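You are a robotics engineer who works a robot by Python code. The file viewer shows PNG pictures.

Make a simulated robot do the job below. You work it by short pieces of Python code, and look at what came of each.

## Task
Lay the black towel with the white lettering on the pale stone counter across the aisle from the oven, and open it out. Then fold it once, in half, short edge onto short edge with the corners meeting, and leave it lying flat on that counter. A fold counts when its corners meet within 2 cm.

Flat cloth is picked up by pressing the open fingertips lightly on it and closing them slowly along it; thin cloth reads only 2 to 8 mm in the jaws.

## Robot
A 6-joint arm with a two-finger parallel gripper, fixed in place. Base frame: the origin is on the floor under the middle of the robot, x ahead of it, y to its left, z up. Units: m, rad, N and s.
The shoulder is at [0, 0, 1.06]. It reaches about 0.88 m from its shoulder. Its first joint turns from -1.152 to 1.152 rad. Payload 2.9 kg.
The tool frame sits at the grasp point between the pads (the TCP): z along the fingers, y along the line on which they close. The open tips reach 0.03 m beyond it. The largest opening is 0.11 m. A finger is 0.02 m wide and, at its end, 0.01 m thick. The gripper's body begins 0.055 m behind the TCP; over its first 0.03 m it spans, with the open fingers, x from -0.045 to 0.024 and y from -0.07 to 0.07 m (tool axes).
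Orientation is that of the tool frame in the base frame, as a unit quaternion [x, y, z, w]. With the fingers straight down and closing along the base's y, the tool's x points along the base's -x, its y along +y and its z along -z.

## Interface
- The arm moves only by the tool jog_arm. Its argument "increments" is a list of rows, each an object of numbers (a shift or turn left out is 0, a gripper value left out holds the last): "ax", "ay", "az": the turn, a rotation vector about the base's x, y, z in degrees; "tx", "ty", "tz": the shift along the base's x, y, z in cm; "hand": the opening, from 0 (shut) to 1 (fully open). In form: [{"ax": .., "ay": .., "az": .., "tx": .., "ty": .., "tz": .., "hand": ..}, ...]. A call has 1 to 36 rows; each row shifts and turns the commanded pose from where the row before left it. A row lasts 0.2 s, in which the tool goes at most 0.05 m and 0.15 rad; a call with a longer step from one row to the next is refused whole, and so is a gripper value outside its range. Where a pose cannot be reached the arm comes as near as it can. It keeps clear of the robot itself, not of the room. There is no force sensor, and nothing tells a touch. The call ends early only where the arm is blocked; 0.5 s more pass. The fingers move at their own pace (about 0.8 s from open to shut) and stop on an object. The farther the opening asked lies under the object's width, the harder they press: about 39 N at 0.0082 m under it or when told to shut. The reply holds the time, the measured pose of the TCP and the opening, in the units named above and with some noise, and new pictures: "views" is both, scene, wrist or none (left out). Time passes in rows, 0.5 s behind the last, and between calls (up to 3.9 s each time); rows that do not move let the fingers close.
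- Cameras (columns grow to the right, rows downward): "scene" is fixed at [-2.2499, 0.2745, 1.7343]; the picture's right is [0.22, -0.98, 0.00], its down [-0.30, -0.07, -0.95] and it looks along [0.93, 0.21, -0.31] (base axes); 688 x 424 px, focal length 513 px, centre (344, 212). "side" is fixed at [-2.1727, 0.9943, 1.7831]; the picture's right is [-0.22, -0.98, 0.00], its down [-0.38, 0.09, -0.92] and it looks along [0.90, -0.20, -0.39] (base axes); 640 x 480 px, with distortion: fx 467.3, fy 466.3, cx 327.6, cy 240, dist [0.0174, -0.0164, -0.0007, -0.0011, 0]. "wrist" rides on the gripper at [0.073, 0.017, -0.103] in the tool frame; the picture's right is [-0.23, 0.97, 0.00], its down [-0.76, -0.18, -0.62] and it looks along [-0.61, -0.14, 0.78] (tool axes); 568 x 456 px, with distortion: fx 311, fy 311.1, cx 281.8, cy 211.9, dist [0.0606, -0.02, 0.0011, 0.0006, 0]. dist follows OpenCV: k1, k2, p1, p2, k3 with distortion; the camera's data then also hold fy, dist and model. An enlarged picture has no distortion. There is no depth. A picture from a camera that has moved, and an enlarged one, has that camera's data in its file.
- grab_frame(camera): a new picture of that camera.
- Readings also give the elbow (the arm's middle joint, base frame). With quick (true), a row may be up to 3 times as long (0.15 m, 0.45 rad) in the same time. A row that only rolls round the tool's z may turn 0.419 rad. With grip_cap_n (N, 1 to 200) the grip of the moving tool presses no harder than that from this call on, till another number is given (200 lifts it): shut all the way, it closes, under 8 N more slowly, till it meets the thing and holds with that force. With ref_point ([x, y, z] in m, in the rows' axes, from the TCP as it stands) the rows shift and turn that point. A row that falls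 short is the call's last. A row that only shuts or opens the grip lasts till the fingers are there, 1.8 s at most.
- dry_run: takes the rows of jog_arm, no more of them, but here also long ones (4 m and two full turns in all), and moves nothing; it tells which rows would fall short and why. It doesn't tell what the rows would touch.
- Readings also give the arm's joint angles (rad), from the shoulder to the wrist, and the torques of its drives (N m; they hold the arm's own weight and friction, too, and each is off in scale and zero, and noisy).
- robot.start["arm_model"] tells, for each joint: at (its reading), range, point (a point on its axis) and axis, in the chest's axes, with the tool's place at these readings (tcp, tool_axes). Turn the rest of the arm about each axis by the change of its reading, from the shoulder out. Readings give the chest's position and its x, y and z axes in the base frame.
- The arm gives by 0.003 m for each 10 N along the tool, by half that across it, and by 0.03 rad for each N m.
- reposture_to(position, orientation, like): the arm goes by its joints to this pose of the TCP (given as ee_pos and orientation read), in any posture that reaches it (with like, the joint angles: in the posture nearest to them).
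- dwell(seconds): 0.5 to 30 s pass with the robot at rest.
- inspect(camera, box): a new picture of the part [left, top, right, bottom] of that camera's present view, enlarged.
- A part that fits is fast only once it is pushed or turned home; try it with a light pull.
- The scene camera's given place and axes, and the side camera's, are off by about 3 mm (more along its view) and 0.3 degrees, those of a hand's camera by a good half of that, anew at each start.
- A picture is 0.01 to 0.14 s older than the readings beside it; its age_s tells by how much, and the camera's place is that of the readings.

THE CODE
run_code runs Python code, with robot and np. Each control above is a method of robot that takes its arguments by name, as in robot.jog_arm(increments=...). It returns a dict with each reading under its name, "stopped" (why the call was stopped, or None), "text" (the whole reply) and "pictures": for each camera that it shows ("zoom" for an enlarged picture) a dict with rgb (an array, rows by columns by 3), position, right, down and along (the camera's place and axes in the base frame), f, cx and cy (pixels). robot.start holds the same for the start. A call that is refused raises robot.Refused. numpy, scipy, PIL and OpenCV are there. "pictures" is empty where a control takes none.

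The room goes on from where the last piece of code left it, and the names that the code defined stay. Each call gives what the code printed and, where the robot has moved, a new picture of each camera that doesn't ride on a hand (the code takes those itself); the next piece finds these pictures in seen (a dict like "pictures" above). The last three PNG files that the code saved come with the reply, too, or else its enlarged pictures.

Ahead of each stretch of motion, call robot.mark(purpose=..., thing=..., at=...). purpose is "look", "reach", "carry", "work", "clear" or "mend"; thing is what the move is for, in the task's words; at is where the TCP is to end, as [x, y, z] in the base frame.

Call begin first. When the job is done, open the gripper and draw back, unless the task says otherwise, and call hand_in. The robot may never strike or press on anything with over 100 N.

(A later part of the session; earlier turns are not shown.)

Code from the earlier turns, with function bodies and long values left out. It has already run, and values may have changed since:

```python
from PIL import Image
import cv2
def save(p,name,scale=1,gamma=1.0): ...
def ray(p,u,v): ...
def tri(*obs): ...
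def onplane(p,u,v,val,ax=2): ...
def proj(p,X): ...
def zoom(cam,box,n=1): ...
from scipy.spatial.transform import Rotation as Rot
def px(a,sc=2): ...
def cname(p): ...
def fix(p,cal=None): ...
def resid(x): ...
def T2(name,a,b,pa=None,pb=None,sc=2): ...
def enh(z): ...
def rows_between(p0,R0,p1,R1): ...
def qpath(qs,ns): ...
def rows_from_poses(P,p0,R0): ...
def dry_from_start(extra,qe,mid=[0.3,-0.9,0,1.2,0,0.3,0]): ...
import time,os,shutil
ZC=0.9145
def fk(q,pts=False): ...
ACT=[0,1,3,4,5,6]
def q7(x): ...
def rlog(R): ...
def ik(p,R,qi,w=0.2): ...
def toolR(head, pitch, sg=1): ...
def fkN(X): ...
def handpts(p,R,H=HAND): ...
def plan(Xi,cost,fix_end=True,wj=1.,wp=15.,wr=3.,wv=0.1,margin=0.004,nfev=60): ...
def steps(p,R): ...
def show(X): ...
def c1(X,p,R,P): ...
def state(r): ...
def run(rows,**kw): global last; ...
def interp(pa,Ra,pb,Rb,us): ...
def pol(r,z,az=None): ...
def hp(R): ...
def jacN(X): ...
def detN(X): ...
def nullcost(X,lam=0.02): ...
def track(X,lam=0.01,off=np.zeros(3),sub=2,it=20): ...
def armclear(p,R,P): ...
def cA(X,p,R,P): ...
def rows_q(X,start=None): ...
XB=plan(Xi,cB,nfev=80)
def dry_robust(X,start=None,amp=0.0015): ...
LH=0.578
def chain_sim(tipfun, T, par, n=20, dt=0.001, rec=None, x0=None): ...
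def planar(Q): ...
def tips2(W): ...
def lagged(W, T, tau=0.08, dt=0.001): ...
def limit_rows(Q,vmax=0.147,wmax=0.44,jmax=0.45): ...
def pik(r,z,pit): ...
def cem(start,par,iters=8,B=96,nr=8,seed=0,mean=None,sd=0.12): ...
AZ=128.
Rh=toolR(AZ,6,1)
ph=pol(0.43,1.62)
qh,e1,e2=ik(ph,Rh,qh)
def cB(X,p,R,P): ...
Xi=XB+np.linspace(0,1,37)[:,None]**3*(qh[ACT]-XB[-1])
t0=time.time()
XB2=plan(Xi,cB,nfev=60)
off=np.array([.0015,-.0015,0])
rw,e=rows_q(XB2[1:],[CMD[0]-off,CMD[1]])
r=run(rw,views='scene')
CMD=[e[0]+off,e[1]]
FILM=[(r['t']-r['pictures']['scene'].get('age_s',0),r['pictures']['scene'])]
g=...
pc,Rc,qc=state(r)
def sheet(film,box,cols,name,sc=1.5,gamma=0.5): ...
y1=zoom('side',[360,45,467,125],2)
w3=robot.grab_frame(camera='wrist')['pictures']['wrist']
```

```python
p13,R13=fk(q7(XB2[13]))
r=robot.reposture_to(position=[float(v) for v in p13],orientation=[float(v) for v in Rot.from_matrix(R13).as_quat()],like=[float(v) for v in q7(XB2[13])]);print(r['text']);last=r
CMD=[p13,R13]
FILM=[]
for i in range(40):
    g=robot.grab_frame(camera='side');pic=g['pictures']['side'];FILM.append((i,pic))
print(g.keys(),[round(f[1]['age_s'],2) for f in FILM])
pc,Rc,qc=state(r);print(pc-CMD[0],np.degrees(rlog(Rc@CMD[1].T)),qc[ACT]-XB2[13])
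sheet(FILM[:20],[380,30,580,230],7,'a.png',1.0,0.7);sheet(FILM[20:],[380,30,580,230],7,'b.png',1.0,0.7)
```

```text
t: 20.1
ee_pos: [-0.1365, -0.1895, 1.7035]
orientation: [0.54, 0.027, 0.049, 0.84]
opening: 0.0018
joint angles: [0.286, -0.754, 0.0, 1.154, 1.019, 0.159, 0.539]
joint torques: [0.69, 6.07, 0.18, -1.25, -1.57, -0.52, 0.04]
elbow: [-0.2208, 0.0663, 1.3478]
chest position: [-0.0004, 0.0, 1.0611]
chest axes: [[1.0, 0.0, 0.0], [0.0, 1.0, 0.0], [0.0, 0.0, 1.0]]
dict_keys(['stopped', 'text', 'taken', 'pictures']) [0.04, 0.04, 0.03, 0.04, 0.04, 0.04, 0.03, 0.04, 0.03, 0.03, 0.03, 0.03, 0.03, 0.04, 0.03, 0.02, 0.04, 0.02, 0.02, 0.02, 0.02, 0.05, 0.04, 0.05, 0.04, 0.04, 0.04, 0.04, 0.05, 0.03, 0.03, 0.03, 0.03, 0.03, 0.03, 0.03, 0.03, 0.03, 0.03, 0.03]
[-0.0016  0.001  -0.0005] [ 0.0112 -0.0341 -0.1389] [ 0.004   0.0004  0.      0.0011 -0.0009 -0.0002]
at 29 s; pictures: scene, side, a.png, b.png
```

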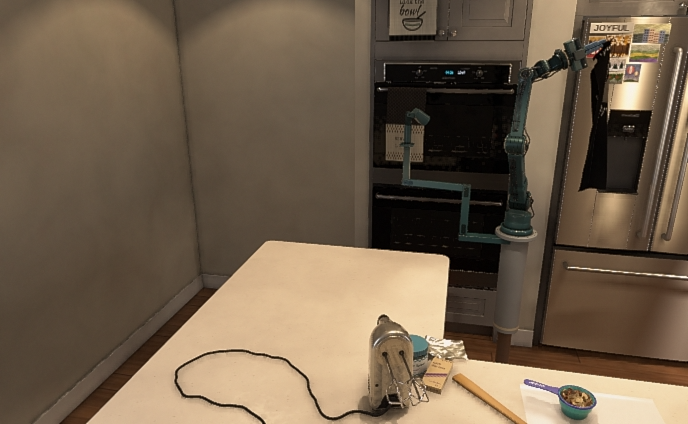

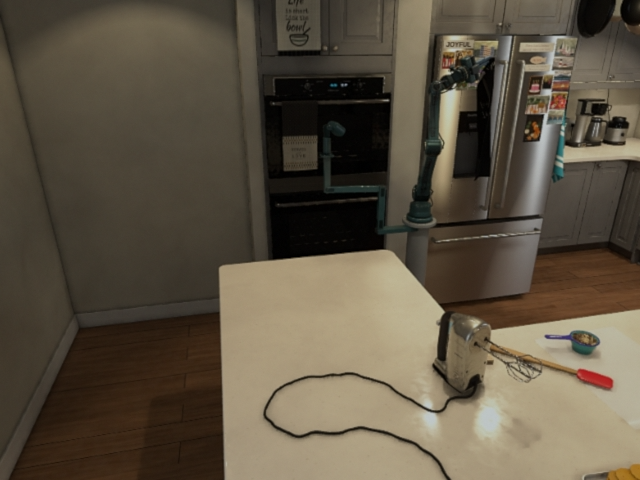

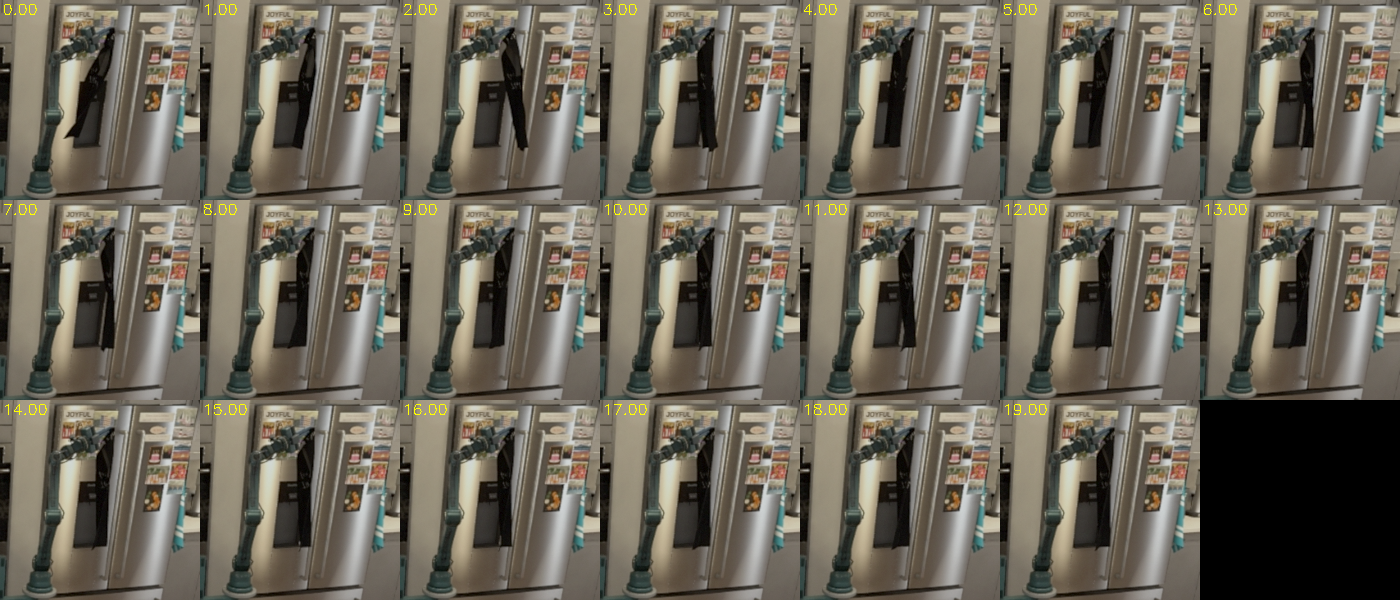

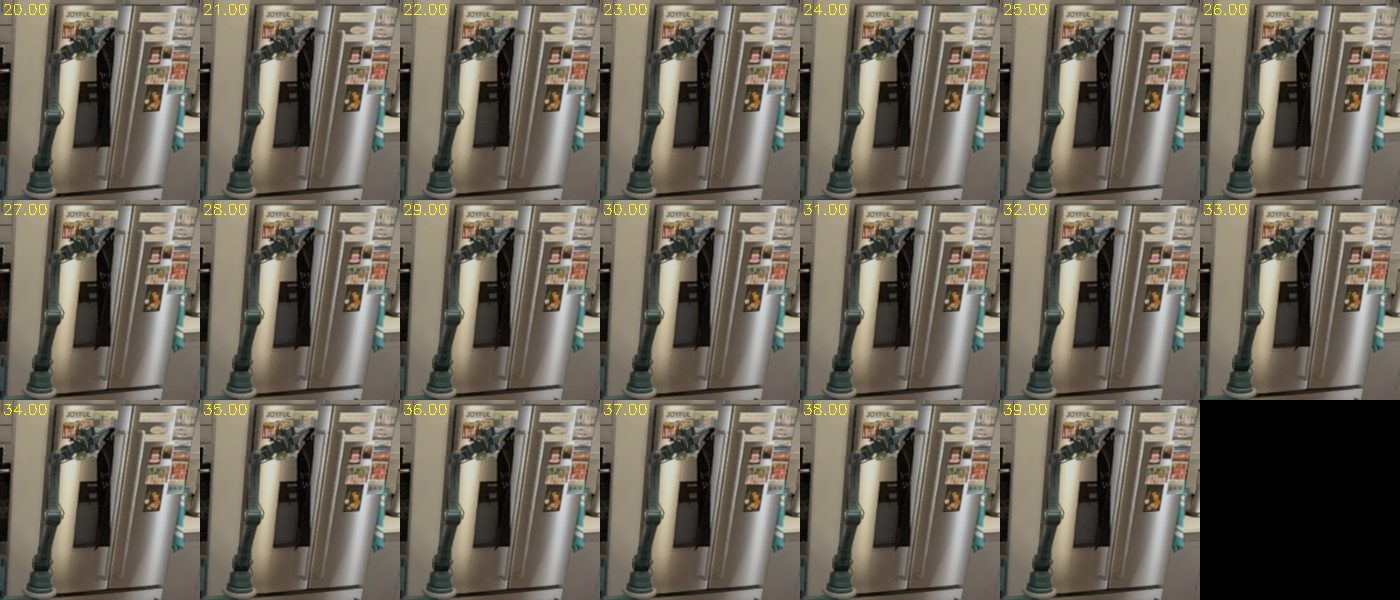

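```python
FILM1=FILM
sheet(FILM[:12],[430,50,520,190],6,'a.png',2.6,0.55)
G=np.array([f[1]['rgb'].astype(float).mean(2) for f in FILM]);bg=np.percentile(G,98,axis=0)
for i in range(34):
    o=[]
    for v in (110,140,165,174):
        row=G[i,v-1:v+2,440:520].mean(0);m=np.where(row<13)[0]+440
        o.append((m.min(),m.max()) if len(m) else None)
    print(i,[(int(a[0]),int(a[1])) if a else None for a in o])
y2=zoom('scene',[530,25,670,200],3);save(y2['rgb'][:,170:520],'b.png',2.5,0.4)
y1=zoom('side',[440,45,530,190],3);save(y1['rgb'][:,170:470],'c.png',2.5,0.4)
```

```text
0 [(465, 483), (457, 481), (447, 478), (461, 477)]
1 [(479, 493), (479, 488), (474, 483), (454, 482)]
2 [(484, 501), (479, 504), (476, 505), (454, 506)]
3 [(478, 492), (479, 493), (476, 494), (454, 496)]
4 [(470, 486), (467, 482), (465, 479), (454, 479)]
5 [(473, 487), (470, 482), (468, 480), (454, 479)]
6 [(482, 492), (479, 492), (476, 493), (454, 492)]
7 [(484, 492), (478, 493), (475, 493), (454, 493)]
8 [(476, 488), (477, 486), (472, 485), (454, 485)]
9 [(473, 486), (472, 485), (472, 483), (454, 481)]
10 [(477, 489), (478, 490), (476, 490), (454, 490)]
11 [(479, 491), (479, 493), (475, 494), (454, 495)]
12 [(479, 489), (479, 490), (476, 490), (454, 490)]
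13 [(476, 488), (477, 486), (472, 485), (454, 484)]
14 [(476, 488), (476, 487), (476, 486), (454, 485)]
15 [(477, 490), (478, 489), (476, 489), (454, 489)]
16 [(478, 490), (479, 490), (476, 490), (454, 490)]
17 [(477, 489), (478, 489), (475, 489), (454, 488)]
18 [(477, 488), (477, 488), (475, 488), (454, 488)]
19 [(477, 489), (477, 489), (476, 489), (454, 489)]
20 [(477, 489), (477, 489), (476, 489), (454, 489)]
21 [(477, 489), (478, 489), (475, 489), (454, 488)]
22 [(477, 489), (478, 488), (476, 488), (454, 487)]
23 [(477, 489), (478, 488), (476, 488), (454, 488)]
24 [(477, 489), (478, 489), (476, 489), (454, 488)]
25 [(477, 489), (478, 489), (476, 489), (454, 489)]
26 [(477, 489), (477, 489), (476, 489), (454, 489)]
27 [(477, 489), (477, 489), (476, 489), (454, 489)]
28 [(477, 489), (477, 489), (476, 489), (454, 489)]
29 [(477, 489), (478, 489), (476, 489), (454, 489)]
30 [(477, 489), (478, 489), (476, 489), (454, 489)]
31 [(477, 489), (478, 489), (476, 489), (454, 489)]
32 [(477, 489), (478, 489), (476, 489), (454, 488)]
33 [(477, 489), (478, 489), (476, 489), (454, 488)]
at 29 s; pictures: a.png, b.png, c.png
```

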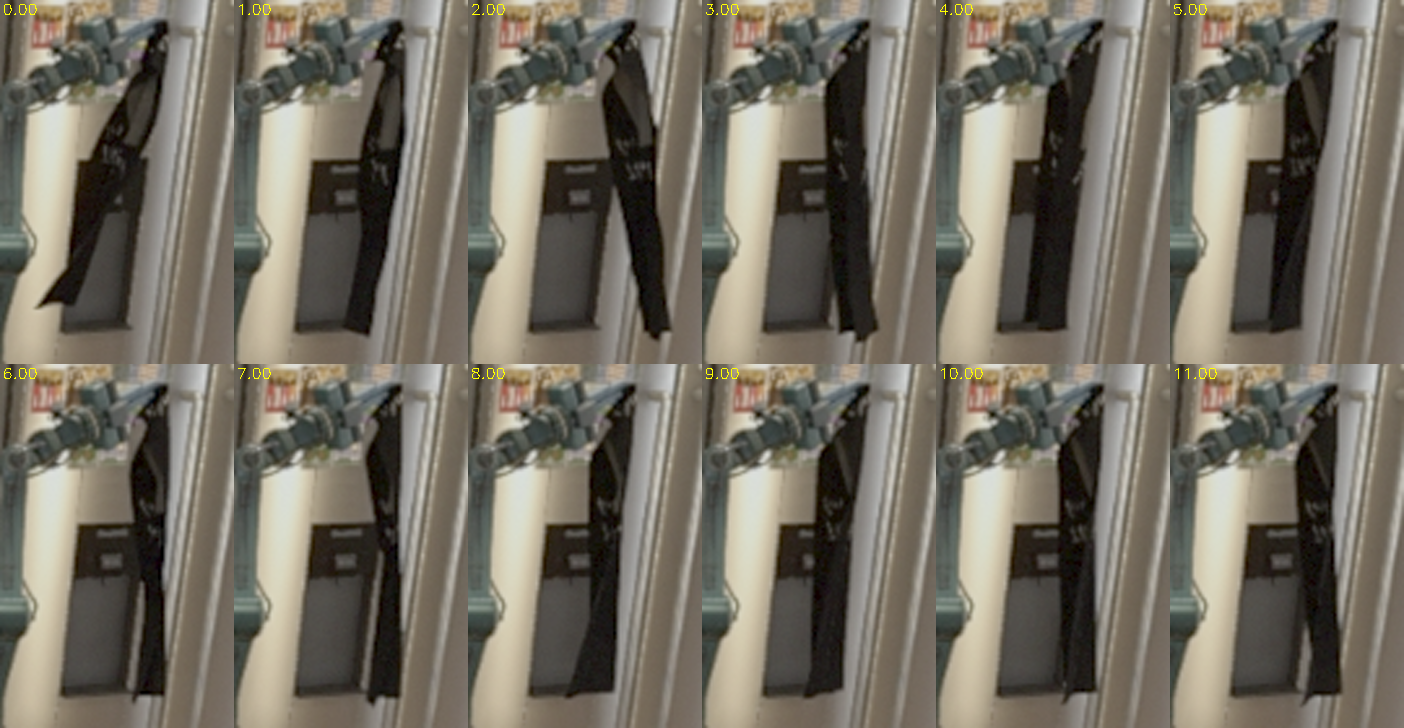

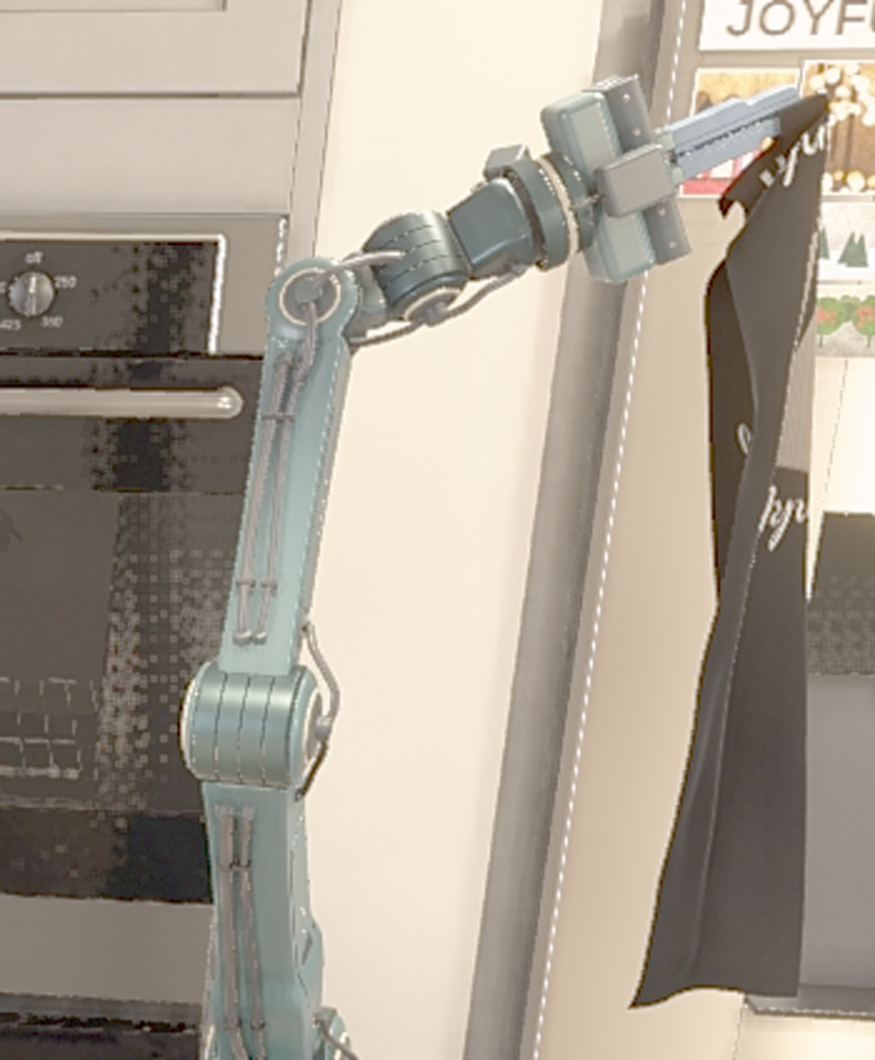

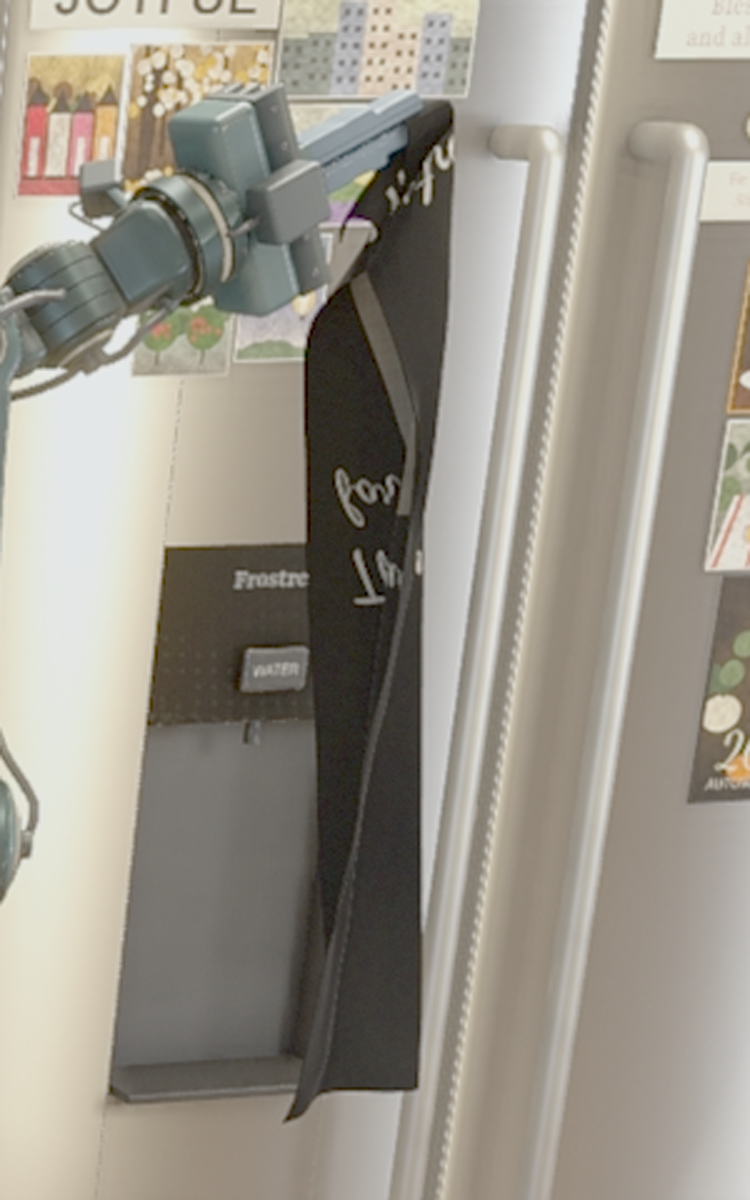

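```python
src='''
import numpy as np, scipy.sparse as sp, cv2
from scipy.spatial import cKDTree
from scipy.spatial.transform import Rotation as Rot, Slerp
ZC=0.9145
class Cloth:
    def __init__(S,nx=9,ny=26,W=0.187,L=0.592,cb=0.012,c=1.3,k=0.7,mu=0.5,mucc=0.5,shear=0.05,dt=0.00025,selfc=True):
        S.__dict__.update(locals());hx=W/(nx-1);hy=L/(ny-1);S.hx,S.hy=hx,hy;N=nx*ny;S.N=N
        I=np.arange(N).reshape(ny,nx);S.I=I
        S.uv=np.stack([np.tile((np.arange(nx)-(nx-1)/2)*hx,ny),np.repeat(np.arange(ny)*hy,nx)],1)
        w=np.outer(np.r_[.5,np.ones(ny-2),.5],np.r_[.5,np.ones(nx-2),.5]).ravel();w=0.5*w+0.5;S.m=w
        e=[(I[:,:-1],I[:,1:],1),(I[:-1],I[1:],1),(I[:-1,:-1],I[1:,1:],shear),(I[:-1,1:],I[1:,:-1],shear)]
        a=np.concatenate([x[0].ravel() for x in e]);b=np.concatenate([x[1].ravel() for x in e]);S.ks=np.concatenate([np.full(x[0].size,x[2]) for x in e])*0.16/dt**2
        E=len(a);S.D=sp.csr_matrix((np.r_[-np.ones(E),np.ones(E)],(np.r_[np.arange(E),np.arange(E)],np.r_[a,b])),shape=(E,N));S.Dt=S.D.T.tocsr()
        S.l0=np.linalg.norm(S.D@S.uv,axis=1)
        def op(ids,co):
            n=ids[0].size;return sp.csr_matrix((np.concatenate([np.full(n,x) for x in co]),(np.tile(np.arange(n),len(co)),np.concatenate([x.ravel() for x in ids]))),shape=(n,N))
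        A=op([I[:,:-2],I[:,1:-1],I[:,2:]],[1,-2,1])/hx**2;B=op([I[:-2],I[1:-1],I[2:]],[1,-2,1])/hy**2;C=op([I[:-1,:-1],I[1:,1:],I[:-1,1:],I[1:,:-1]],[1,1,-1,-1])/hx/hy
        S.KB=(9.81*cb**3*(A.T@A+B.T@B+2*C.T@C)).tocsr()
        t=[]
        for j in range(ny-1):
            for i in range(nx-1):
                p,q,r,s=I[j,i],I[j,i+1],I[j+1,i+1],I[j+1,i]
                t+=[(p,q,r),(p,r,s)] if (i+j)%2==0 else [(p,q,s),(q,r,s)]
        S.T=np.array(t);S.tuv=S.uv[S.T].mean(1);cx=nx//2
        S.pin=np.array([I[0,cx],I[0,cx-1],I[0,cx+1],I[1,cx]]);S.depth=0.014;S.V=np.zeros((N,3));S.th=0.004
    def local(S,ids): return np.stack([S.uv[ids,0],0*S.uv[ids,0],0.03-S.depth+S.uv[ids,1]],1)
    def hang(S,p,R):
        S.X=p+S.local(np.arange(S.N))@R.T;S.V[:]=0
    def normals(S):
        G=S.X.reshape(S.ny,S.nx,3);n=np.cross(np.gradient(G,axis=1),np.gradient(G,axis=0)).reshape(-1,3);return n/(np.linalg.norm(n,axis=1,keepdims=True)+1e-12)
    def pairs(S):
        X=S.X;c=X[S.T].mean(1);M=cKDTree(X).sparse_distance_matrix(cKDTree(c),0.021,output_type='ndarray');i,t=M['i'],M['j']
        ok=np.linalg.norm(S.uv[i]-S.tuv[t],axis=1)>0.031;i,t=i[ok],t[ok]
        if len(i)==0: S.C=None;return
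        T=S.T[t];a=X[T[:,0]];e1=X[T[:,1]]-a;e2=X[T[:,2]]-a;n=np.cross(e1,e2);ar=np.linalg.norm(n,axis=1)+1e-12;n/=ar[:,None];d=X[i]-a
        h=(d*n).sum(1);v=(np.cross(d,e2)*n).sum(1)/ar;w=(np.cross(e1,d)*n).sum(1)/ar;u=1-v-w
        ok=(np.abs(h)<S.th+0.004)&(np.minimum(np.minimum(u,v),w)>-0.15)
        if not ok.any(): S.C=None;return
        i,T,n,h,u,v,w=[x[ok] for x in (i,T,n,h,u,v,w)];m=len(i)
        S.C=sp.csr_matrix((np.stack([np.ones(m),-u,-v,-w],1).ravel(),np.c_[i,T].ravel(),np.arange(m+1)*4),shape=(m,S.N));S.Ct=S.C.T.tocsr();S.Cn=n*np.sign(h)[:,None]
    def run(S,P,Rs,rowdt=0.2,extra=0.5,tau=0.08,held=True,rec=0.1,c=None,floor=True):
        dt=S.dt;T=rowdt*(len(P)-1)+extra;n=int(T/dt);out=[];c=S.c if c is None else c
        if held:
            tt=np.minimum(np.arange(n+1)*dt/rowdt,len(P)-1-1e-9);lc=S.local(S.pin)
            K=np.array([p+lc@R.T for p,R in zip(P,Rs)]);pp=np.stack([np.interp(tt,np.arange(len(P)),np.array(P)[:,a]) for a in range(3)],1)
            RR=Slerp(np.arange(len(P)),Rot.from_matrix(np.array(Rs)))(tt).as_matrix();K=pp[:,None]+np.einsum('nij,kj->nki',RR,lc)
            from scipy.signal import lfilter
            a=dt/(tau+dt);k0=K[:1];K=lfilter([a],[1,a-1],lfilter([a],[1,a-1],K-k0,axis=0),axis=0)+k0
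        X,V=S.X,S.V;im=(1/S.m)[:,None];S.C=None
        for s in range(n):
            if s%8==0:
                nn=S.normals();vn=(V*nn).sum(1);F0=-(S.k*np.abs(vn)*vn)[:,None]*nn-c*V;F0[:,2]-=9.81;F0=F0-im*(S.KB@(X+0.006*V))
                if S.selfc: S.pairs()
                on=(X[:,0]<-0.334)&(X[:,1]>0.281)&(X[:,1]<1.049)&(X[:,2]>ZC-0.004)&floor
            d=S.D@(X+0.6*dt*V);l=np.sqrt(np.einsum('ij,ij->i',d,d));F=S.Dt@(d*(S.ks*(S.l0/l-1))[:,None])
            if S.C is not None:
                g=np.einsum('ij,ij->i',S.C@X,S.Cn);rv=S.C@V;vn=np.einsum('ij,ij->i',rv,S.Cn);fn=np.maximum(1e5*(S.th-g)-200*vn,0)*(g<S.th)
                vt=rv-vn[:,None]*S.Cn;sp_=np.sqrt(np.einsum('ij,ij->i',vt,vt))+1e-9
                F+=S.Ct@(fn[:,None]*S.Cn-vt*np.minimum(S.mucc*fn/sp_,500)[:,None])
            V+=dt*(F*im+F0)
            jn=np.maximum((ZC+0.001-X[:,2])/dt-V[:,2],0)*on;V[:,2]+=jn
            sp_=np.hypot(V[:,0],V[:,1])+1e-12;V[:,:2]*=np.maximum(1-S.mu*jn/sp_,0)[:,None]
            if held: V[S.pin]=(K[s+1]-X[S.pin])/dt
            X+=dt*V
            if s%int(rec/dt)==0: out.append(X.copy())
        out.append(X.copy());return out
    def cover(S,X=None):
        X=S.X if X is None else X;im=np.zeros((1400,1400),np.uint8)
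        for t in S.T: cv2.fillConvexPoly(im,np.int32((X[t,:2]+[1.4,0.1])*1000*16),1,8,4)
        return im.sum()/((S.W*1000+1)*(S.L*1000+1))
    def draw(S,X,right,up,cen,sc,size,lines=()):
        right=np.array(right,float);up=np.array(up,float);vw=np.cross(right,up);im=np.full((size[1],size[0],3),235,np.uint8)
        f=lambda Y: np.stack([size[0]/2+sc*((Y-cen)@right),size[1]/2-sc*((Y-cen)@up)],-1)
        for ln in lines: cv2.polylines(im,[np.int32(f(np.array(ln))*16)],False,(120,120,120),1,16,4)
        Y=X[S.T];n=np.cross(Y[:,1]-Y[:,0],Y[:,2]-Y[:,0]);n/=np.linalg.norm(n,axis=1,keepdims=True)+1e-12;fv=n@vw;p=f(Y)
        for t in np.argsort(Y.mean(1)@vw):
            col=np.array((230,110,60) if fv[t]>0 else (60,120,230))*(0.35+0.65*abs(fv[t])**2)
            cv2.fillConvexPoly(im,np.int32(p[t]*16),[float(x) for x in col],16,4)
        for i,col in ((S.I[0,0],(255,0,0)),(S.I[0,-1],(0,160,0)),(S.I[-1,0],(255,0,255)),(S.I[-1,-1],(0,200,200))): cv2.circle(im,tuple(int(v) for v in f(X[i])),3,col,-1)
        return im
'''
open('myclothmodel.py','w').write(src);exec(src)
ims=[];t0=time.time()
R_=toolR(0,25,1);p_=np.array([0,0,1.7])
for cb,sh in [(0.008,0.05),(0.012,0.05),(0.018,0.05),(0.012,0.005),(0.012,0.5)]:
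    C=Cloth(cb=cb,shear=sh);Rd=toolR(0,-89,1);C.hang(p_,Rd)
    C.run([p_]*6,[toolR(0,a,1) for a in (-89,-60,-30,0,25,25)],extra=1.5,c=5,floor=False)
    G=C.X.reshape(C.ny,C.nx,3);print(cb,sh,time.time()-t0,G[0,0]-p_,G[-1,0]-p_,G[-1,4]-p_)
    ims.append(np.vstack([np.hstack([C.draw(C.X,(1,0,0),(0,0,1),p_-[0,0,.28],800,(140,540)),C.draw(C.X,(0,-1,0),(0,0,1),p_-[0,0,.28],800,(160,540))])]))
Image.fromarray(np.hstack(ims)).save('a.png')
```

```text
0.008 0.05 5.149704933166504 [ 0.0254 -0.0856 -0.0236] [ 0.0124 -0.0148 -0.5603] [ 0.1028 -0.     -0.5505]
0.012 0.05 11.187546014785767 [ 0.0244 -0.0865 -0.0221] [ 0.0142 -0.0165 -0.5604] [ 0.1051  0.     -0.5503]
0.018 0.05 15.314974784851074 [ 0.0209 -0.0905 -0.0124] [ 0.0212 -0.058  -0.5586] [ 0.0881 -0.     -0.5526]
0.012 0.005 21.616286516189575 [ 0.0242 -0.0712 -0.0436] [ 0.033  -0.0052 -0.5691] [ 0.1244  0.     -0.5497]
0.012 0.5 25.43383526802063 [ 0.0212 -0.0908 -0.0114] [ 0.0113 -0.0375 -0.558 ] [ 0.0921  0.     -0.5507]
at 29 s; pictures: a.png
```

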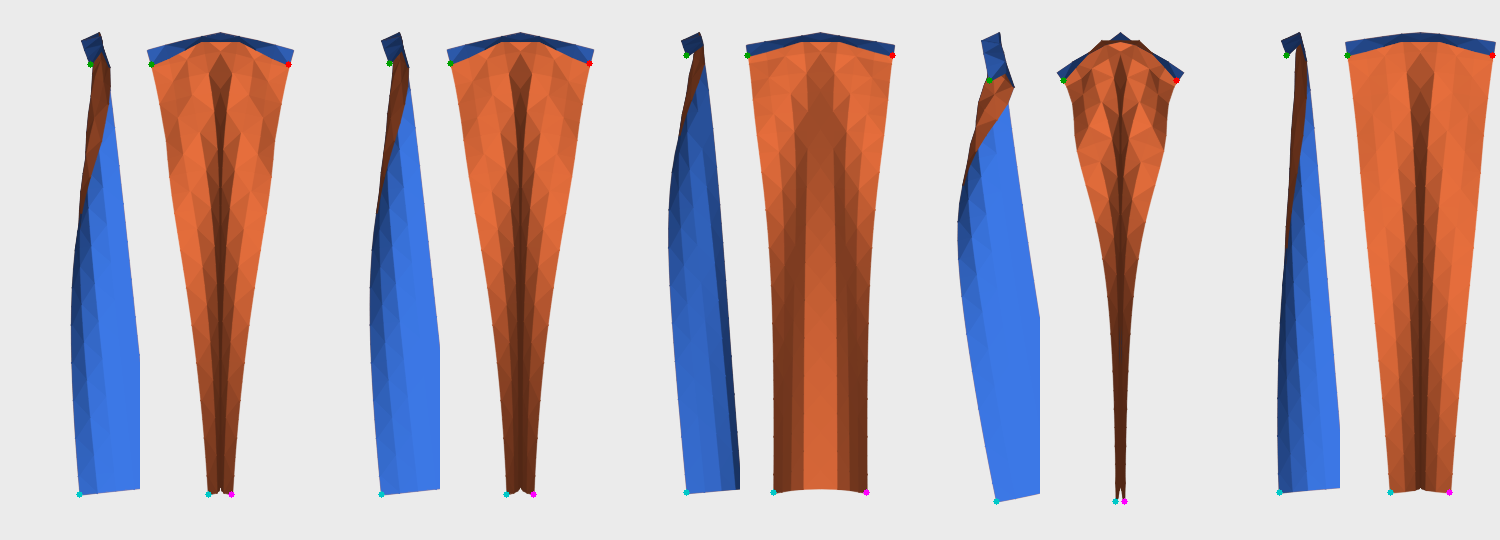

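```python
w4=zoom('wrist',[0,0,568,456],4);save(w4,'w.png',2,0.42)
y2=zoom('scene',[555,30,670,101],4);y1=zoom('side',[435,48,542,128],4)
Image.fromarray(np.hstack([(255*(cv2.resize(y2['rgb'][:,60:420],None,fx=2.26,fy=2.264,interpolation=cv2.INTER_CUBIC).clip(0,255)[:960]/255)**.38).astype(np.uint8),(255*(cv2.resize(y1['rgb'][:,120:420],None,fx=2,fy=2,interpolation=cv2.INTER_CUBIC).clip(0,255)/255)**.38).astype(np.uint8)])).save('b.png')
ims=[];t0=time.time()
for cb,sh,npin in [(0.012,0.0005,4),(0.012,0.05,2),(0.012,0.002,2),(0.018,0.002,2),(0.018,0.0003,2)]:
    C=Cloth(cb=cb,shear=sh);Rd=toolR(0,-89,1)
    if npin==2: C.pin=C.pin[[0,3]]
    C.hang(p_,Rd)
    C.run([p_]*6,[toolR(0,a,1) for a in (-89,-60,-30,0,25,25)],extra=1.5,c=5,floor=False)
    G=C.X.reshape(C.ny,C.nx,3);print(cb,sh,time.time()-t0,G[0,0]-p_,G[-1,0]-p_,G[-1,4]-p_)
    ims.append(np.vstack([np.hstack([C.draw(C.X,(1,0,0),(0,0,1),p_-[-.03,0,.28],800,(140,540)),C.draw(C.X,(0,-1,0),(0,0,1),p_-[0,0,.28],800,(160,540))])]))
Image.fromarray(np.hstack(ims)).save('a.png')
```

```text
0.012 0.0005 5.175056219100952 [ 0.0155 -0.0515 -0.0574] [ 0.0544 -0.0148 -0.6004] [ 0.1272  0.0001 -0.5465]
0.012 0.05 10.831823110580444 [ 0.0353 -0.0818 -0.0324] [ 0.0189 -0.0099 -0.5607] [ 0.1111  0.     -0.5496]
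0.012 0.002 17.444226503372192 [ 0.0482 -0.0463 -0.0651] [ 0.0423 -0.0028 -0.5773] [ 0.131  -0.     -0.5484]
0.018 0.002 23.257667541503906 [ 0.0327 -0.0458 -0.0672] [ 0.0245 -0.0227 -0.5774] [-0.0575  0.0001 -0.5495]
0.018 0.0003 29.75404715538025 [ 0.008  -0.0385 -0.0715] [ 0.0487 -0.0208 -0.6133] [-0.0131 -0.     -0.549 ]
at 29 s; pictures: w.png, b.png, a.png
```

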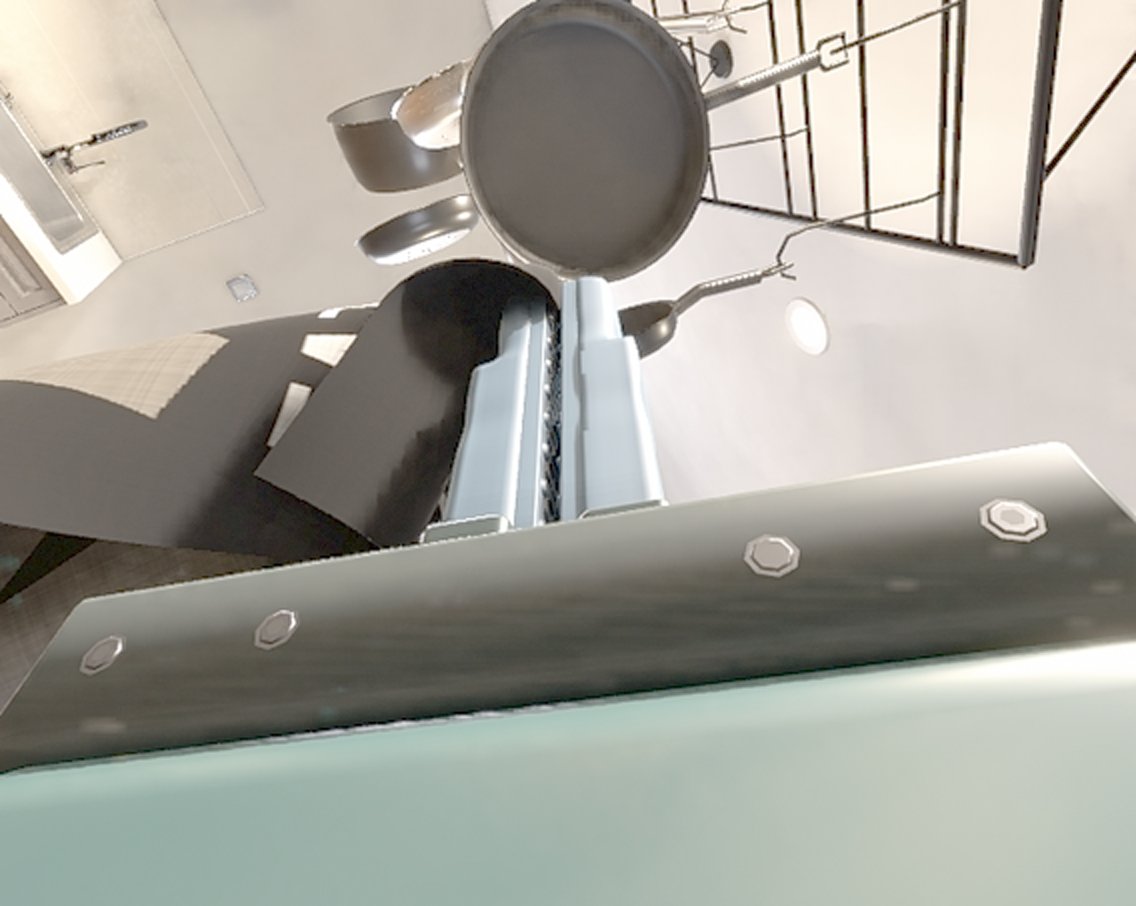

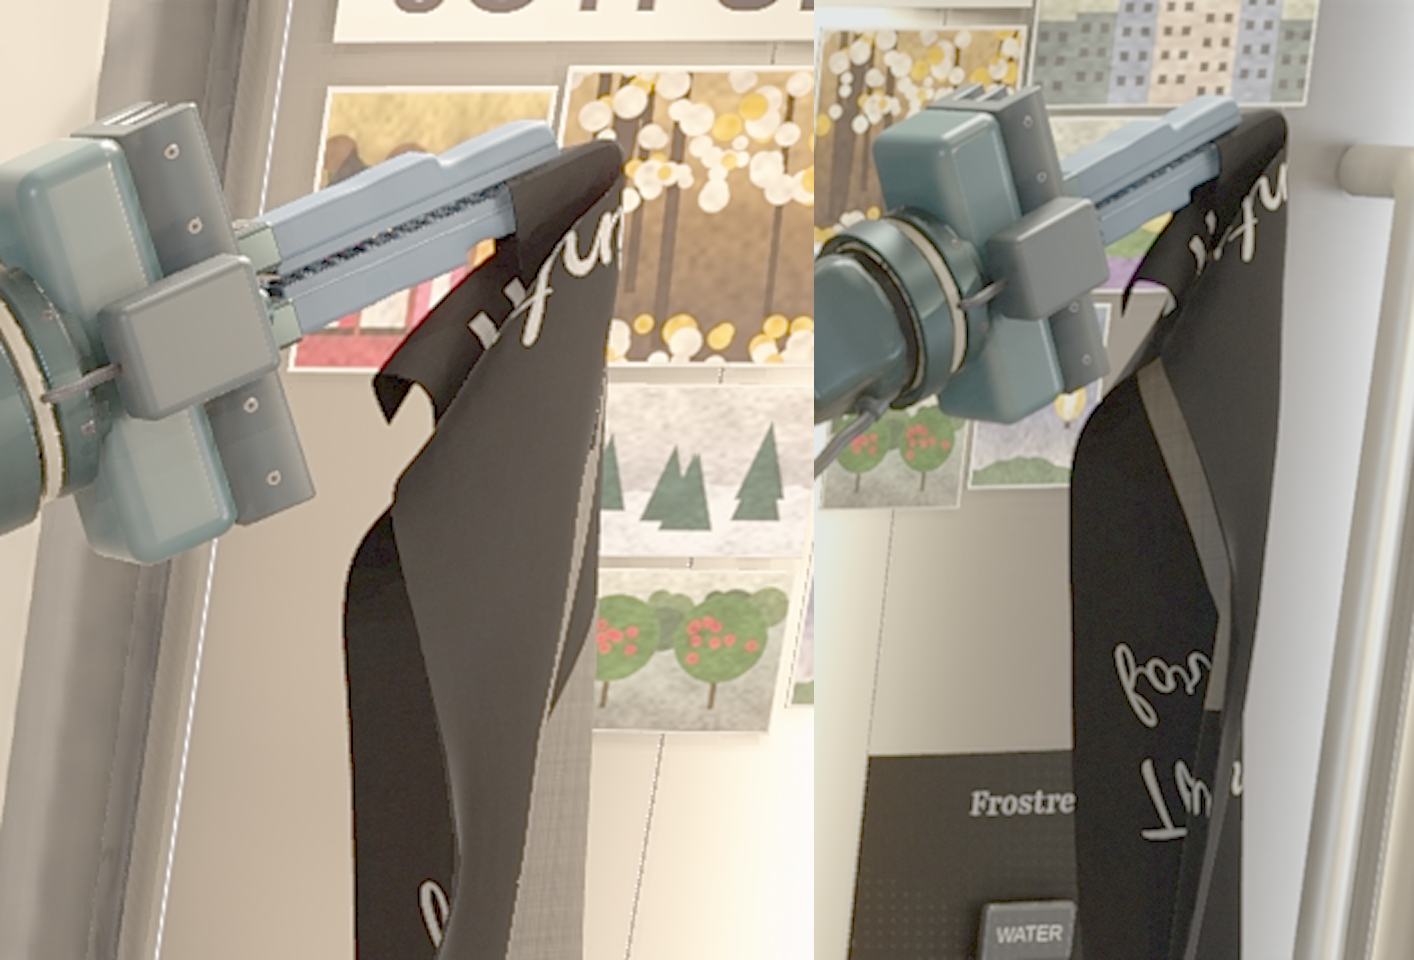

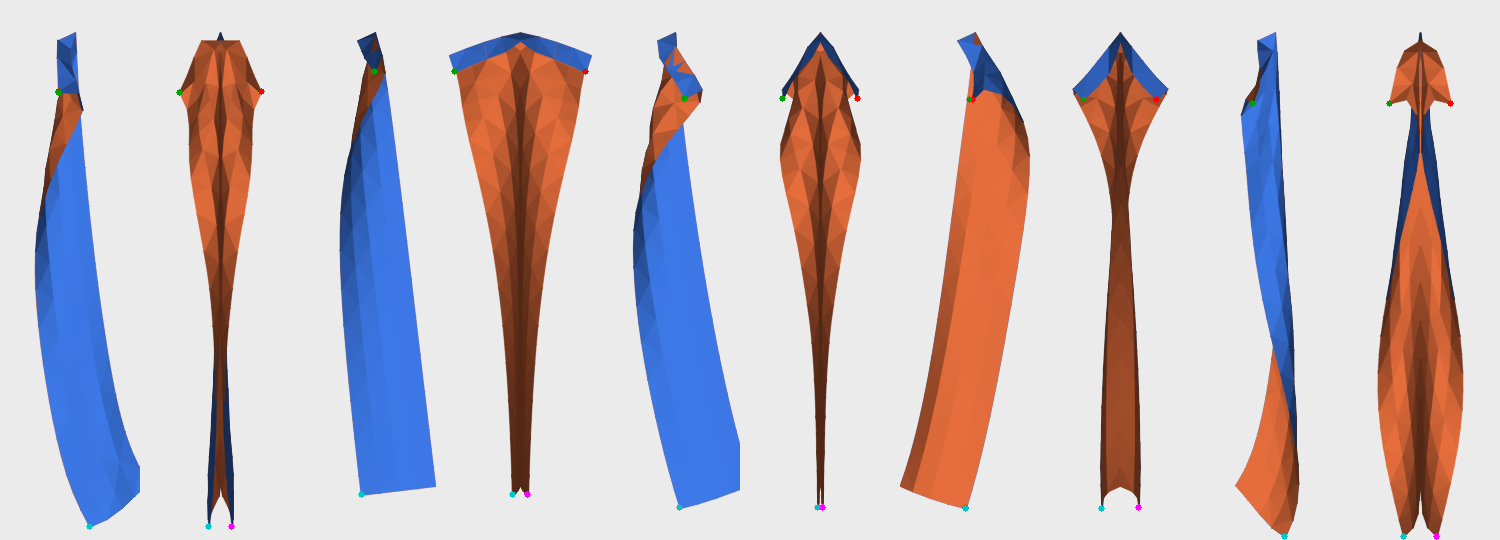

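```python
sd=fix(seen['side']);sc_=fix(seen['scene'])
print('pan',tri((w4,*px((585,135))),(sd,595,10)))
o,d=ray(w4,*px((585,135)));print(o,d,[np.round(o+d*k,2) for k in (0.5,0.65,0.8)],proj(sd,np.array([o+d*k for k in (0.5,0.65,0.8)])))
sx=2.26
A=lambda u,v:((u+.5)/2.26-.5+60,(v+.5)/2.264-.5);Bf=lambda u,v:((u-814+.5)/2-.5+120,(v+.5)/2-.5)
X,e=tri((fix(y2),*A(390,421)),(fix(y1),*Bf(1125,316)),(w4,*px((255,472))));print('corner',X-pc,(X-pc)@Rc,e)
src=src.replace("F=S.Dt@(d*(S.ks*(S.l0/l-1))[:,None])","q=S.l0/l-1;F=S.Dt@(d*(S.ks*np.where(q>0,q*S.comp,q))[:,None])").replace("selfc=True):","selfc=True,comp=0.02):")
exec(src)
ims=[];t0=time.time()
for cb,sh,comp in [(0.018,0.3,0.003),(0.025,0.3,0.003),(0.025,0.3,0.02),(0.022,0.02,0.02),(0.03,0.3,0.005)]:
    C=Cloth(nx=11,ny=31,cb=cb,shear=sh,comp=comp);Rd=toolR(0,-89,1)
    C.pin=C.pin[[0,3]]
    C.hang(p_,Rd)
    C.run([p_]*6,[toolR(0,a,1) for a in (-89,-60,-30,0,25,25)],extra=1.5,c=5,floor=False)
    G=C.X.reshape(C.ny,C.nx,3);print(cb,sh,time.time()-t0,G[0,0]-p_,G[-1,0]-p_,G[-1,5]-p_)
    ims.append(np.vstack([np.hstack([C.draw(C.X,(1,0,0),(0,0,1),p_-[-.03,0,.28],800,(140,540)),C.draw(C.X,(0,-1,0),(0,0,1),p_-[0,0,.28],800,(160,540))])]))
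Image.fromarray(np.hstack(ims)).save('a.png')
```

```text
pan (array([-0.1688, -0.6834,  1.9182]), [0.004976671301282426, 0.004976671301282856])
[-0.073  -0.0827  1.6768] [-0.1447 -0.9153  0.3758] [array([-0.15, -0.54,  1.86]), array([-0.17, -0.68,  1.92]), array([-0.19, -0.81,  1.98])] [[560.9364  21.9963]
 [593.5101   8.1024]
 [626.3736  -5.8734]]
corner [ 0.0151 -0.0005 -0.0558] [ 0.0146 -0.0518 -0.0212] [0.0005336622975529316, 0.0004069651268652467, 0.0006301110443462896]
0.018 0.3 8.014046669006348 [ 0.0401 -0.0667 -0.05  ] [ 0.0263 -0.0378 -0.5743] [ 0.1002  0.     -0.56  ]
0.025 0.3 14.314439058303833 [ 0.0116 -0.0653 -0.0516] [ 0.0335 -0.0729 -0.5715] [-0.0151 -0.     -0.5623]
0.025 0.3 19.239738702774048 [ 0.0146 -0.081  -0.0302] [ 0.0328 -0.0845 -0.5641] [-0.0031  0.     -0.5618]
0.022 0.02 24.860634088516235 [-0.0029 -0.0275 -0.065 ] [ 0.0359 -0.061  -0.5738] [-0.0277  0.     -0.5621]
0.03 0.3 30.5886812210083 [-0.0051 -0.0822 -0.0169] [ 0.0313 -0.09   -0.5668] [ 0.0213  0.     -0.5638]
at 29 s; pictures: a.png
```

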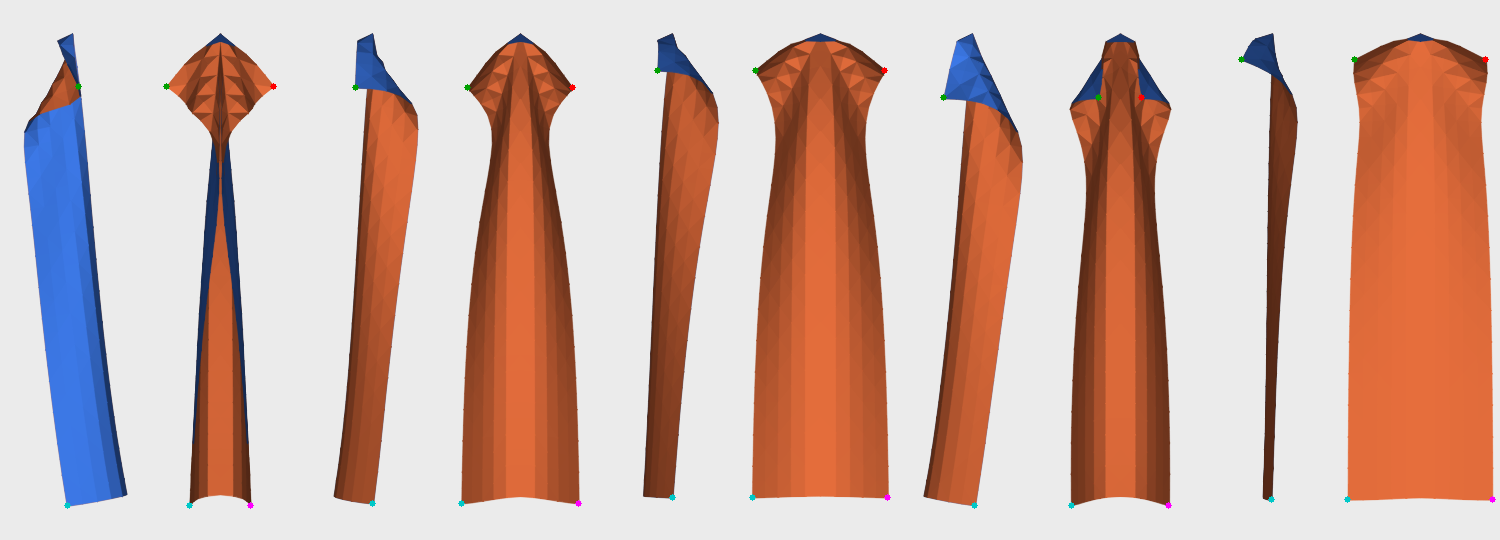

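```python
from scipy.signal import lfilter
def chain3(TP,par,n=16,dt=0.002,rec=None):
    h=LH/n;B=len(TP);f32=np.float32;TP=np.ascontiguousarray(TP.transpose(1,2,0)).astype(f32) # t,3,B
    X=np.repeat(TP[0][:,None,:],n+1,1);X[2]-=(h*np.arange(n+1))[:,None];V=np.zeros_like(X)
    k,c,mu,cb=[np.asarray(par[a],f32) for a in ('k','c','mu','cb')];kb=f32(9.81)*cb**3/f32(h**4);out=[]
    w=np.ones((n+1,1),f32);w[0]=0;w[-1]=2
    for s_ in range(len(TP)-1):
        if s_%3==0:
            t=np.gradient(X,axis=1);t/=np.sqrt((t*t).sum(0))+1e-9;vn=V-t*(V*t).sum(0)
            A=-k*np.sqrt((vn*vn).sum(0))*vn-c*V;A[2]-=9.81
            d=np.diff(X+f32(0.012)*V,2,axis=1)*kb;A[:,:-2]-=d;A[:,1:-1]+=2*d;A[:,2:]-=d
        Xo=X;X=X+f32(dt)*(V+f32(dt)*A);X[:,0]=TP[s_+1]
        for it in range(2):
          for o in (0,1):
            d=X[:,o+1::2]-X[:,o:n:2];l=np.sqrt((d*d).sum(0))+1e-9;wa=w[o:n:2];wb=w[o+1::2];d*=(l-f32(h))/l/(wa+wb)
            X[:,o:n:2]+=wa*d;X[:,o+1::2]-=wb*d
        pen=np.maximum(f32(ZC+0.001)-X[2],0)*((X[0]<-0.334)&(X[1]>0.281)&(X[2]>ZC-0.02));pen[0]=0;X[2]+=pen
        sx=X[:2]-Xo[:2];l=np.sqrt((sx*sx).sum(0))+1e-9;X[:2]-=sx*np.minimum(mu*pen/l,1)
        V=(X-Xo)/f32(dt)
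        if rec and s_%rec==0: out.append(X.transpose(2,1,0).copy())
    return X.transpose(2,1,0),out
def lag3(Wt,T,tau,dt=0.002):
    t=np.arange(int(T/dt)+1)*dt;u=np.minimum(t/0.2,Wt.shape[1]-1-1e-9);i=u.astype(int);f=(u-i)[None,:,None]
    tp=Wt[:,i]*(1-f)+Wt[:,i+1]*f;a=dt/(tau+dt);t0_=tp[:,:1]
    return lfilter([a],[1,a-1],lfilter([a],[1,a-1],tp-t0_,axis=1),axis=1)+t0_
RMAX=0.897;AZMIN=np.radians(118)
def wsproj(p):
    r=np.hypot(p[:,0],p[:,1]);az=np.arctan2(p[:,1],p[:,0])%(2*np.pi);z=p[:,2].copy();az=np.maximum(az,AZMIN);r=np.maximum(r,0.42);z=np.minimum(z,1.72)
    d=np.hypot(r,z-1.06);sc=np.minimum(RMAX/d,1);r=r*sc;z=1.06+(z-1.06)*sc
    d=np.hypot(r-0.652,z-1.225);sc=np.where((z<1.225)&(d>0.231),0.231/d,1);r=0.652+(r-0.652)*sc;z=1.225+(z-1.225)*sc
    return np.stack([r*np.cos(az),r*np.sin(az),z],1)
def limit3(W,vmax=0.142):
    W=W.copy();W[:,0]=wsproj(W[:,0])
    for i in range(1,W.shape[1]):
        for it in range(2):
            p=wsproj(W[:,i]);d=p-W[:,i-1];W[:,i]=W[:,i-1]+d/np.maximum(np.linalg.norm(d,axis=1)/vmax,1)[:,None]
    return W
Bpt=np.array([-0.61,0.312,0.917])
PSET=[dict(k=0.5,c=1.3,mu=0.4,cb=0.022,tau=0.06),dict(k=2.0,c=1.2,mu=0.7,cb=0.022,tau=0.10)]
def evalW(W,pset=PSET,rec=None):
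    T=0.2*(W.shape[1]-1)+0.4;TP=np.concatenate([lag3(W,T,p['tau']) for p in pset])
    par={a:np.repeat([p[a] for p in pset],len(W)) for a in ('k','c','mu','cb')}
    X,out=chain3(TP,par,rec=rec);return X.reshape(len(pset),len(W),-1,3),out
def scoreX(X):
    A=X[...,-1,:];d=A[...,:2]-Bpt[:2];L=np.linalg.norm(d,axis=-1);e=X[...,-1,:2]-X[...,-5,:2]
    cs=(e*d).sum(-1)/L/(4*LH/16)
    return L-0.3*(1-cs)-2*np.maximum(A[...,0]+0.44,0)-5*np.maximum(ZC-0.005-X[...,2].min(-1),0),L,cs
def cem3(mean,endpt,iters=14,B=100,sd=0.05,seed=0,fixstart=False,sfun=None):
    rg=np.random.default_rng(seed);sdv=np.full(mean.shape,sd)
    for it in range(iters):
        nz=rg.normal(size=(B,)+mean.shape);nz=(nz+np.roll(nz,1,1)*0.6+np.roll(nz,-1,1)*0.6)/1.3;nz[0]=0
        if fixstart: nz[:,0]=0
        W=limit3(np.concatenate([mean+nz*sdv,np.tile(endpt,(B,2,1))],1));X,_=evalW(W);sc,L,cs=(sfun or scoreX)(X);m=sc.mean(0)
        o=np.argsort(-m)[:B//7];E=W[o,:len(mean)];mean=mean+1.4*(E.mean(0)-mean) if it<iters-3 else E.mean(0);sdv*=0.88
        if fixstart: mean[0]=E[0,0]
    return W[o[0]],X[:,o[0]],L[:,o[0]],cs[:,o[0]]
m0=np.array([[-0.34,0.26,1.6],[-0.36,0.39,1.58],[-0.38,0.53,1.55],[-0.40,0.66,1.5],[-0.41,0.72,1.40],[-0.43,0.76,1.28],[-0.46,0.74,1.15],[-0.5,0.65,1.06]])
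t0=time.time();W1,Xf,L_,cs=cem3(m0,np.array([-0.54,0.55,1.03]),iters=20);print(time.time()-t0,L_,cs,Xf[:,-1]);print(np.round(W1,3))
```

```text
13.518476009368896 [0.5939 0.5413] [0.9852 0.9991] [[-0.4706  0.8893  0.9155]
 [-0.44    0.8259  0.9155]]
[[-0.33   0.322  1.63 ]
 [-0.353  0.457  1.59 ]
 [-0.382  0.589  1.549]
 [-0.402  0.695  1.46 ]
 [-0.436  0.621  1.538]
 [-0.466  0.652  1.463]
 [-0.449  0.668  1.324]
 [-0.439  0.623  1.19 ]
 [-0.51   0.572  1.078]
 [-0.54   0.55   1.03 ]]
at 29 s; pictures: none, as the robot has not moved
```

```python
tail=[[-0.41,0.72,1.42],[-0.43,0.76,1.30],[-0.46,0.74,1.17],[-0.5,0.65,1.07]]
inits={'long':[[-0.46,0.08,1.55],[-0.44,0.22,1.55],[-0.42,0.36,1.55],[-0.40,0.50,1.54],[-0.40,0.64,1.51]]+tail,
 'long2':[[-0.62,0.1,1.55],[-0.56,0.23,1.55],[-0.50,0.36,1.55],[-0.44,0.49,1.54],[-0.40,0.62,1.52],[-0.38,0.70,1.48]]+tail,
 'back':[[-0.42,0.66,1.52],[-0.41,0.52,1.53],[-0.40,0.38,1.54],[-0.39,0.24,1.55],[-0.39,0.38,1.55],[-0.39,0.52,1.54],[-0.40,0.66,1.51]]+tail}
RES={}
for nm,m in inits.items():
    t0=time.time();m=np.array(m)
    for rep,sd_ in enumerate((0.04,0.03)):
        W1,Xf,L_,cs=cem3(m,np.array([-0.54,0.55,1.03]),iters=20,sd=sd_,seed=rep);m=W1[:-2]
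    RES[nm]=W1;print(nm,round(time.time()-t0),L_,cs,Xf[:,-1]);print(np.round(W1.T,2))
```

```text
long 32 [0.5766 0.5443] [0.9854 0.9634] [[-0.4481  0.8654  0.9155]
 [-0.4414  0.8296  0.9155]]
[[-0.44 -0.39 -0.4  -0.42 -0.43 -0.41 -0.45 -0.48 -0.47 -0.51 -0.54]
 [ 0.17  0.25  0.39  0.52  0.66  0.68  0.63  0.66  0.68  0.61  0.55]
 [ 1.51  1.56  1.52  1.48  1.47  1.49  1.51  1.38  1.23  1.12  1.03]]
long2 30 [0.5949 0.5474] [0.9981 0.9949] [[-0.4545  0.8863  0.9155]
 [-0.4353  0.8308  0.9155]]
[[-0.52 -0.45 -0.41 -0.42 -0.44 -0.41 -0.44 -0.47 -0.46 -0.45 -0.51 -0.54]
 [ 0.16  0.2   0.29  0.43  0.57  0.7   0.62  0.66  0.69  0.71  0.61  0.55]
 [ 1.58  1.56  1.53  1.5   1.47  1.45  1.54  1.44  1.31  1.17  1.08  1.03]]
back 24 [0.713  0.6186] [0.8233 0.808 ] [[-0.5872  1.0246  0.9155]
 [-0.5226  0.9244  0.9155]]
[[-0.47 -0.47 -0.42 -0.37 -0.32 -0.35 -0.39 -0.42 -0.46 -0.51 -0.55 -0.54 -0.54]
 [ 0.61  0.53  0.44  0.34  0.38  0.5   0.63  0.7   0.7   0.69  0.64  0.55  0.55]
 [ 1.43  1.49  1.53  1.54  1.54  1.52  1.5   1.43  1.35  1.25  1.14  1.03  1.03]]
at 29 s; pictures: none, as the robot has not moved
```

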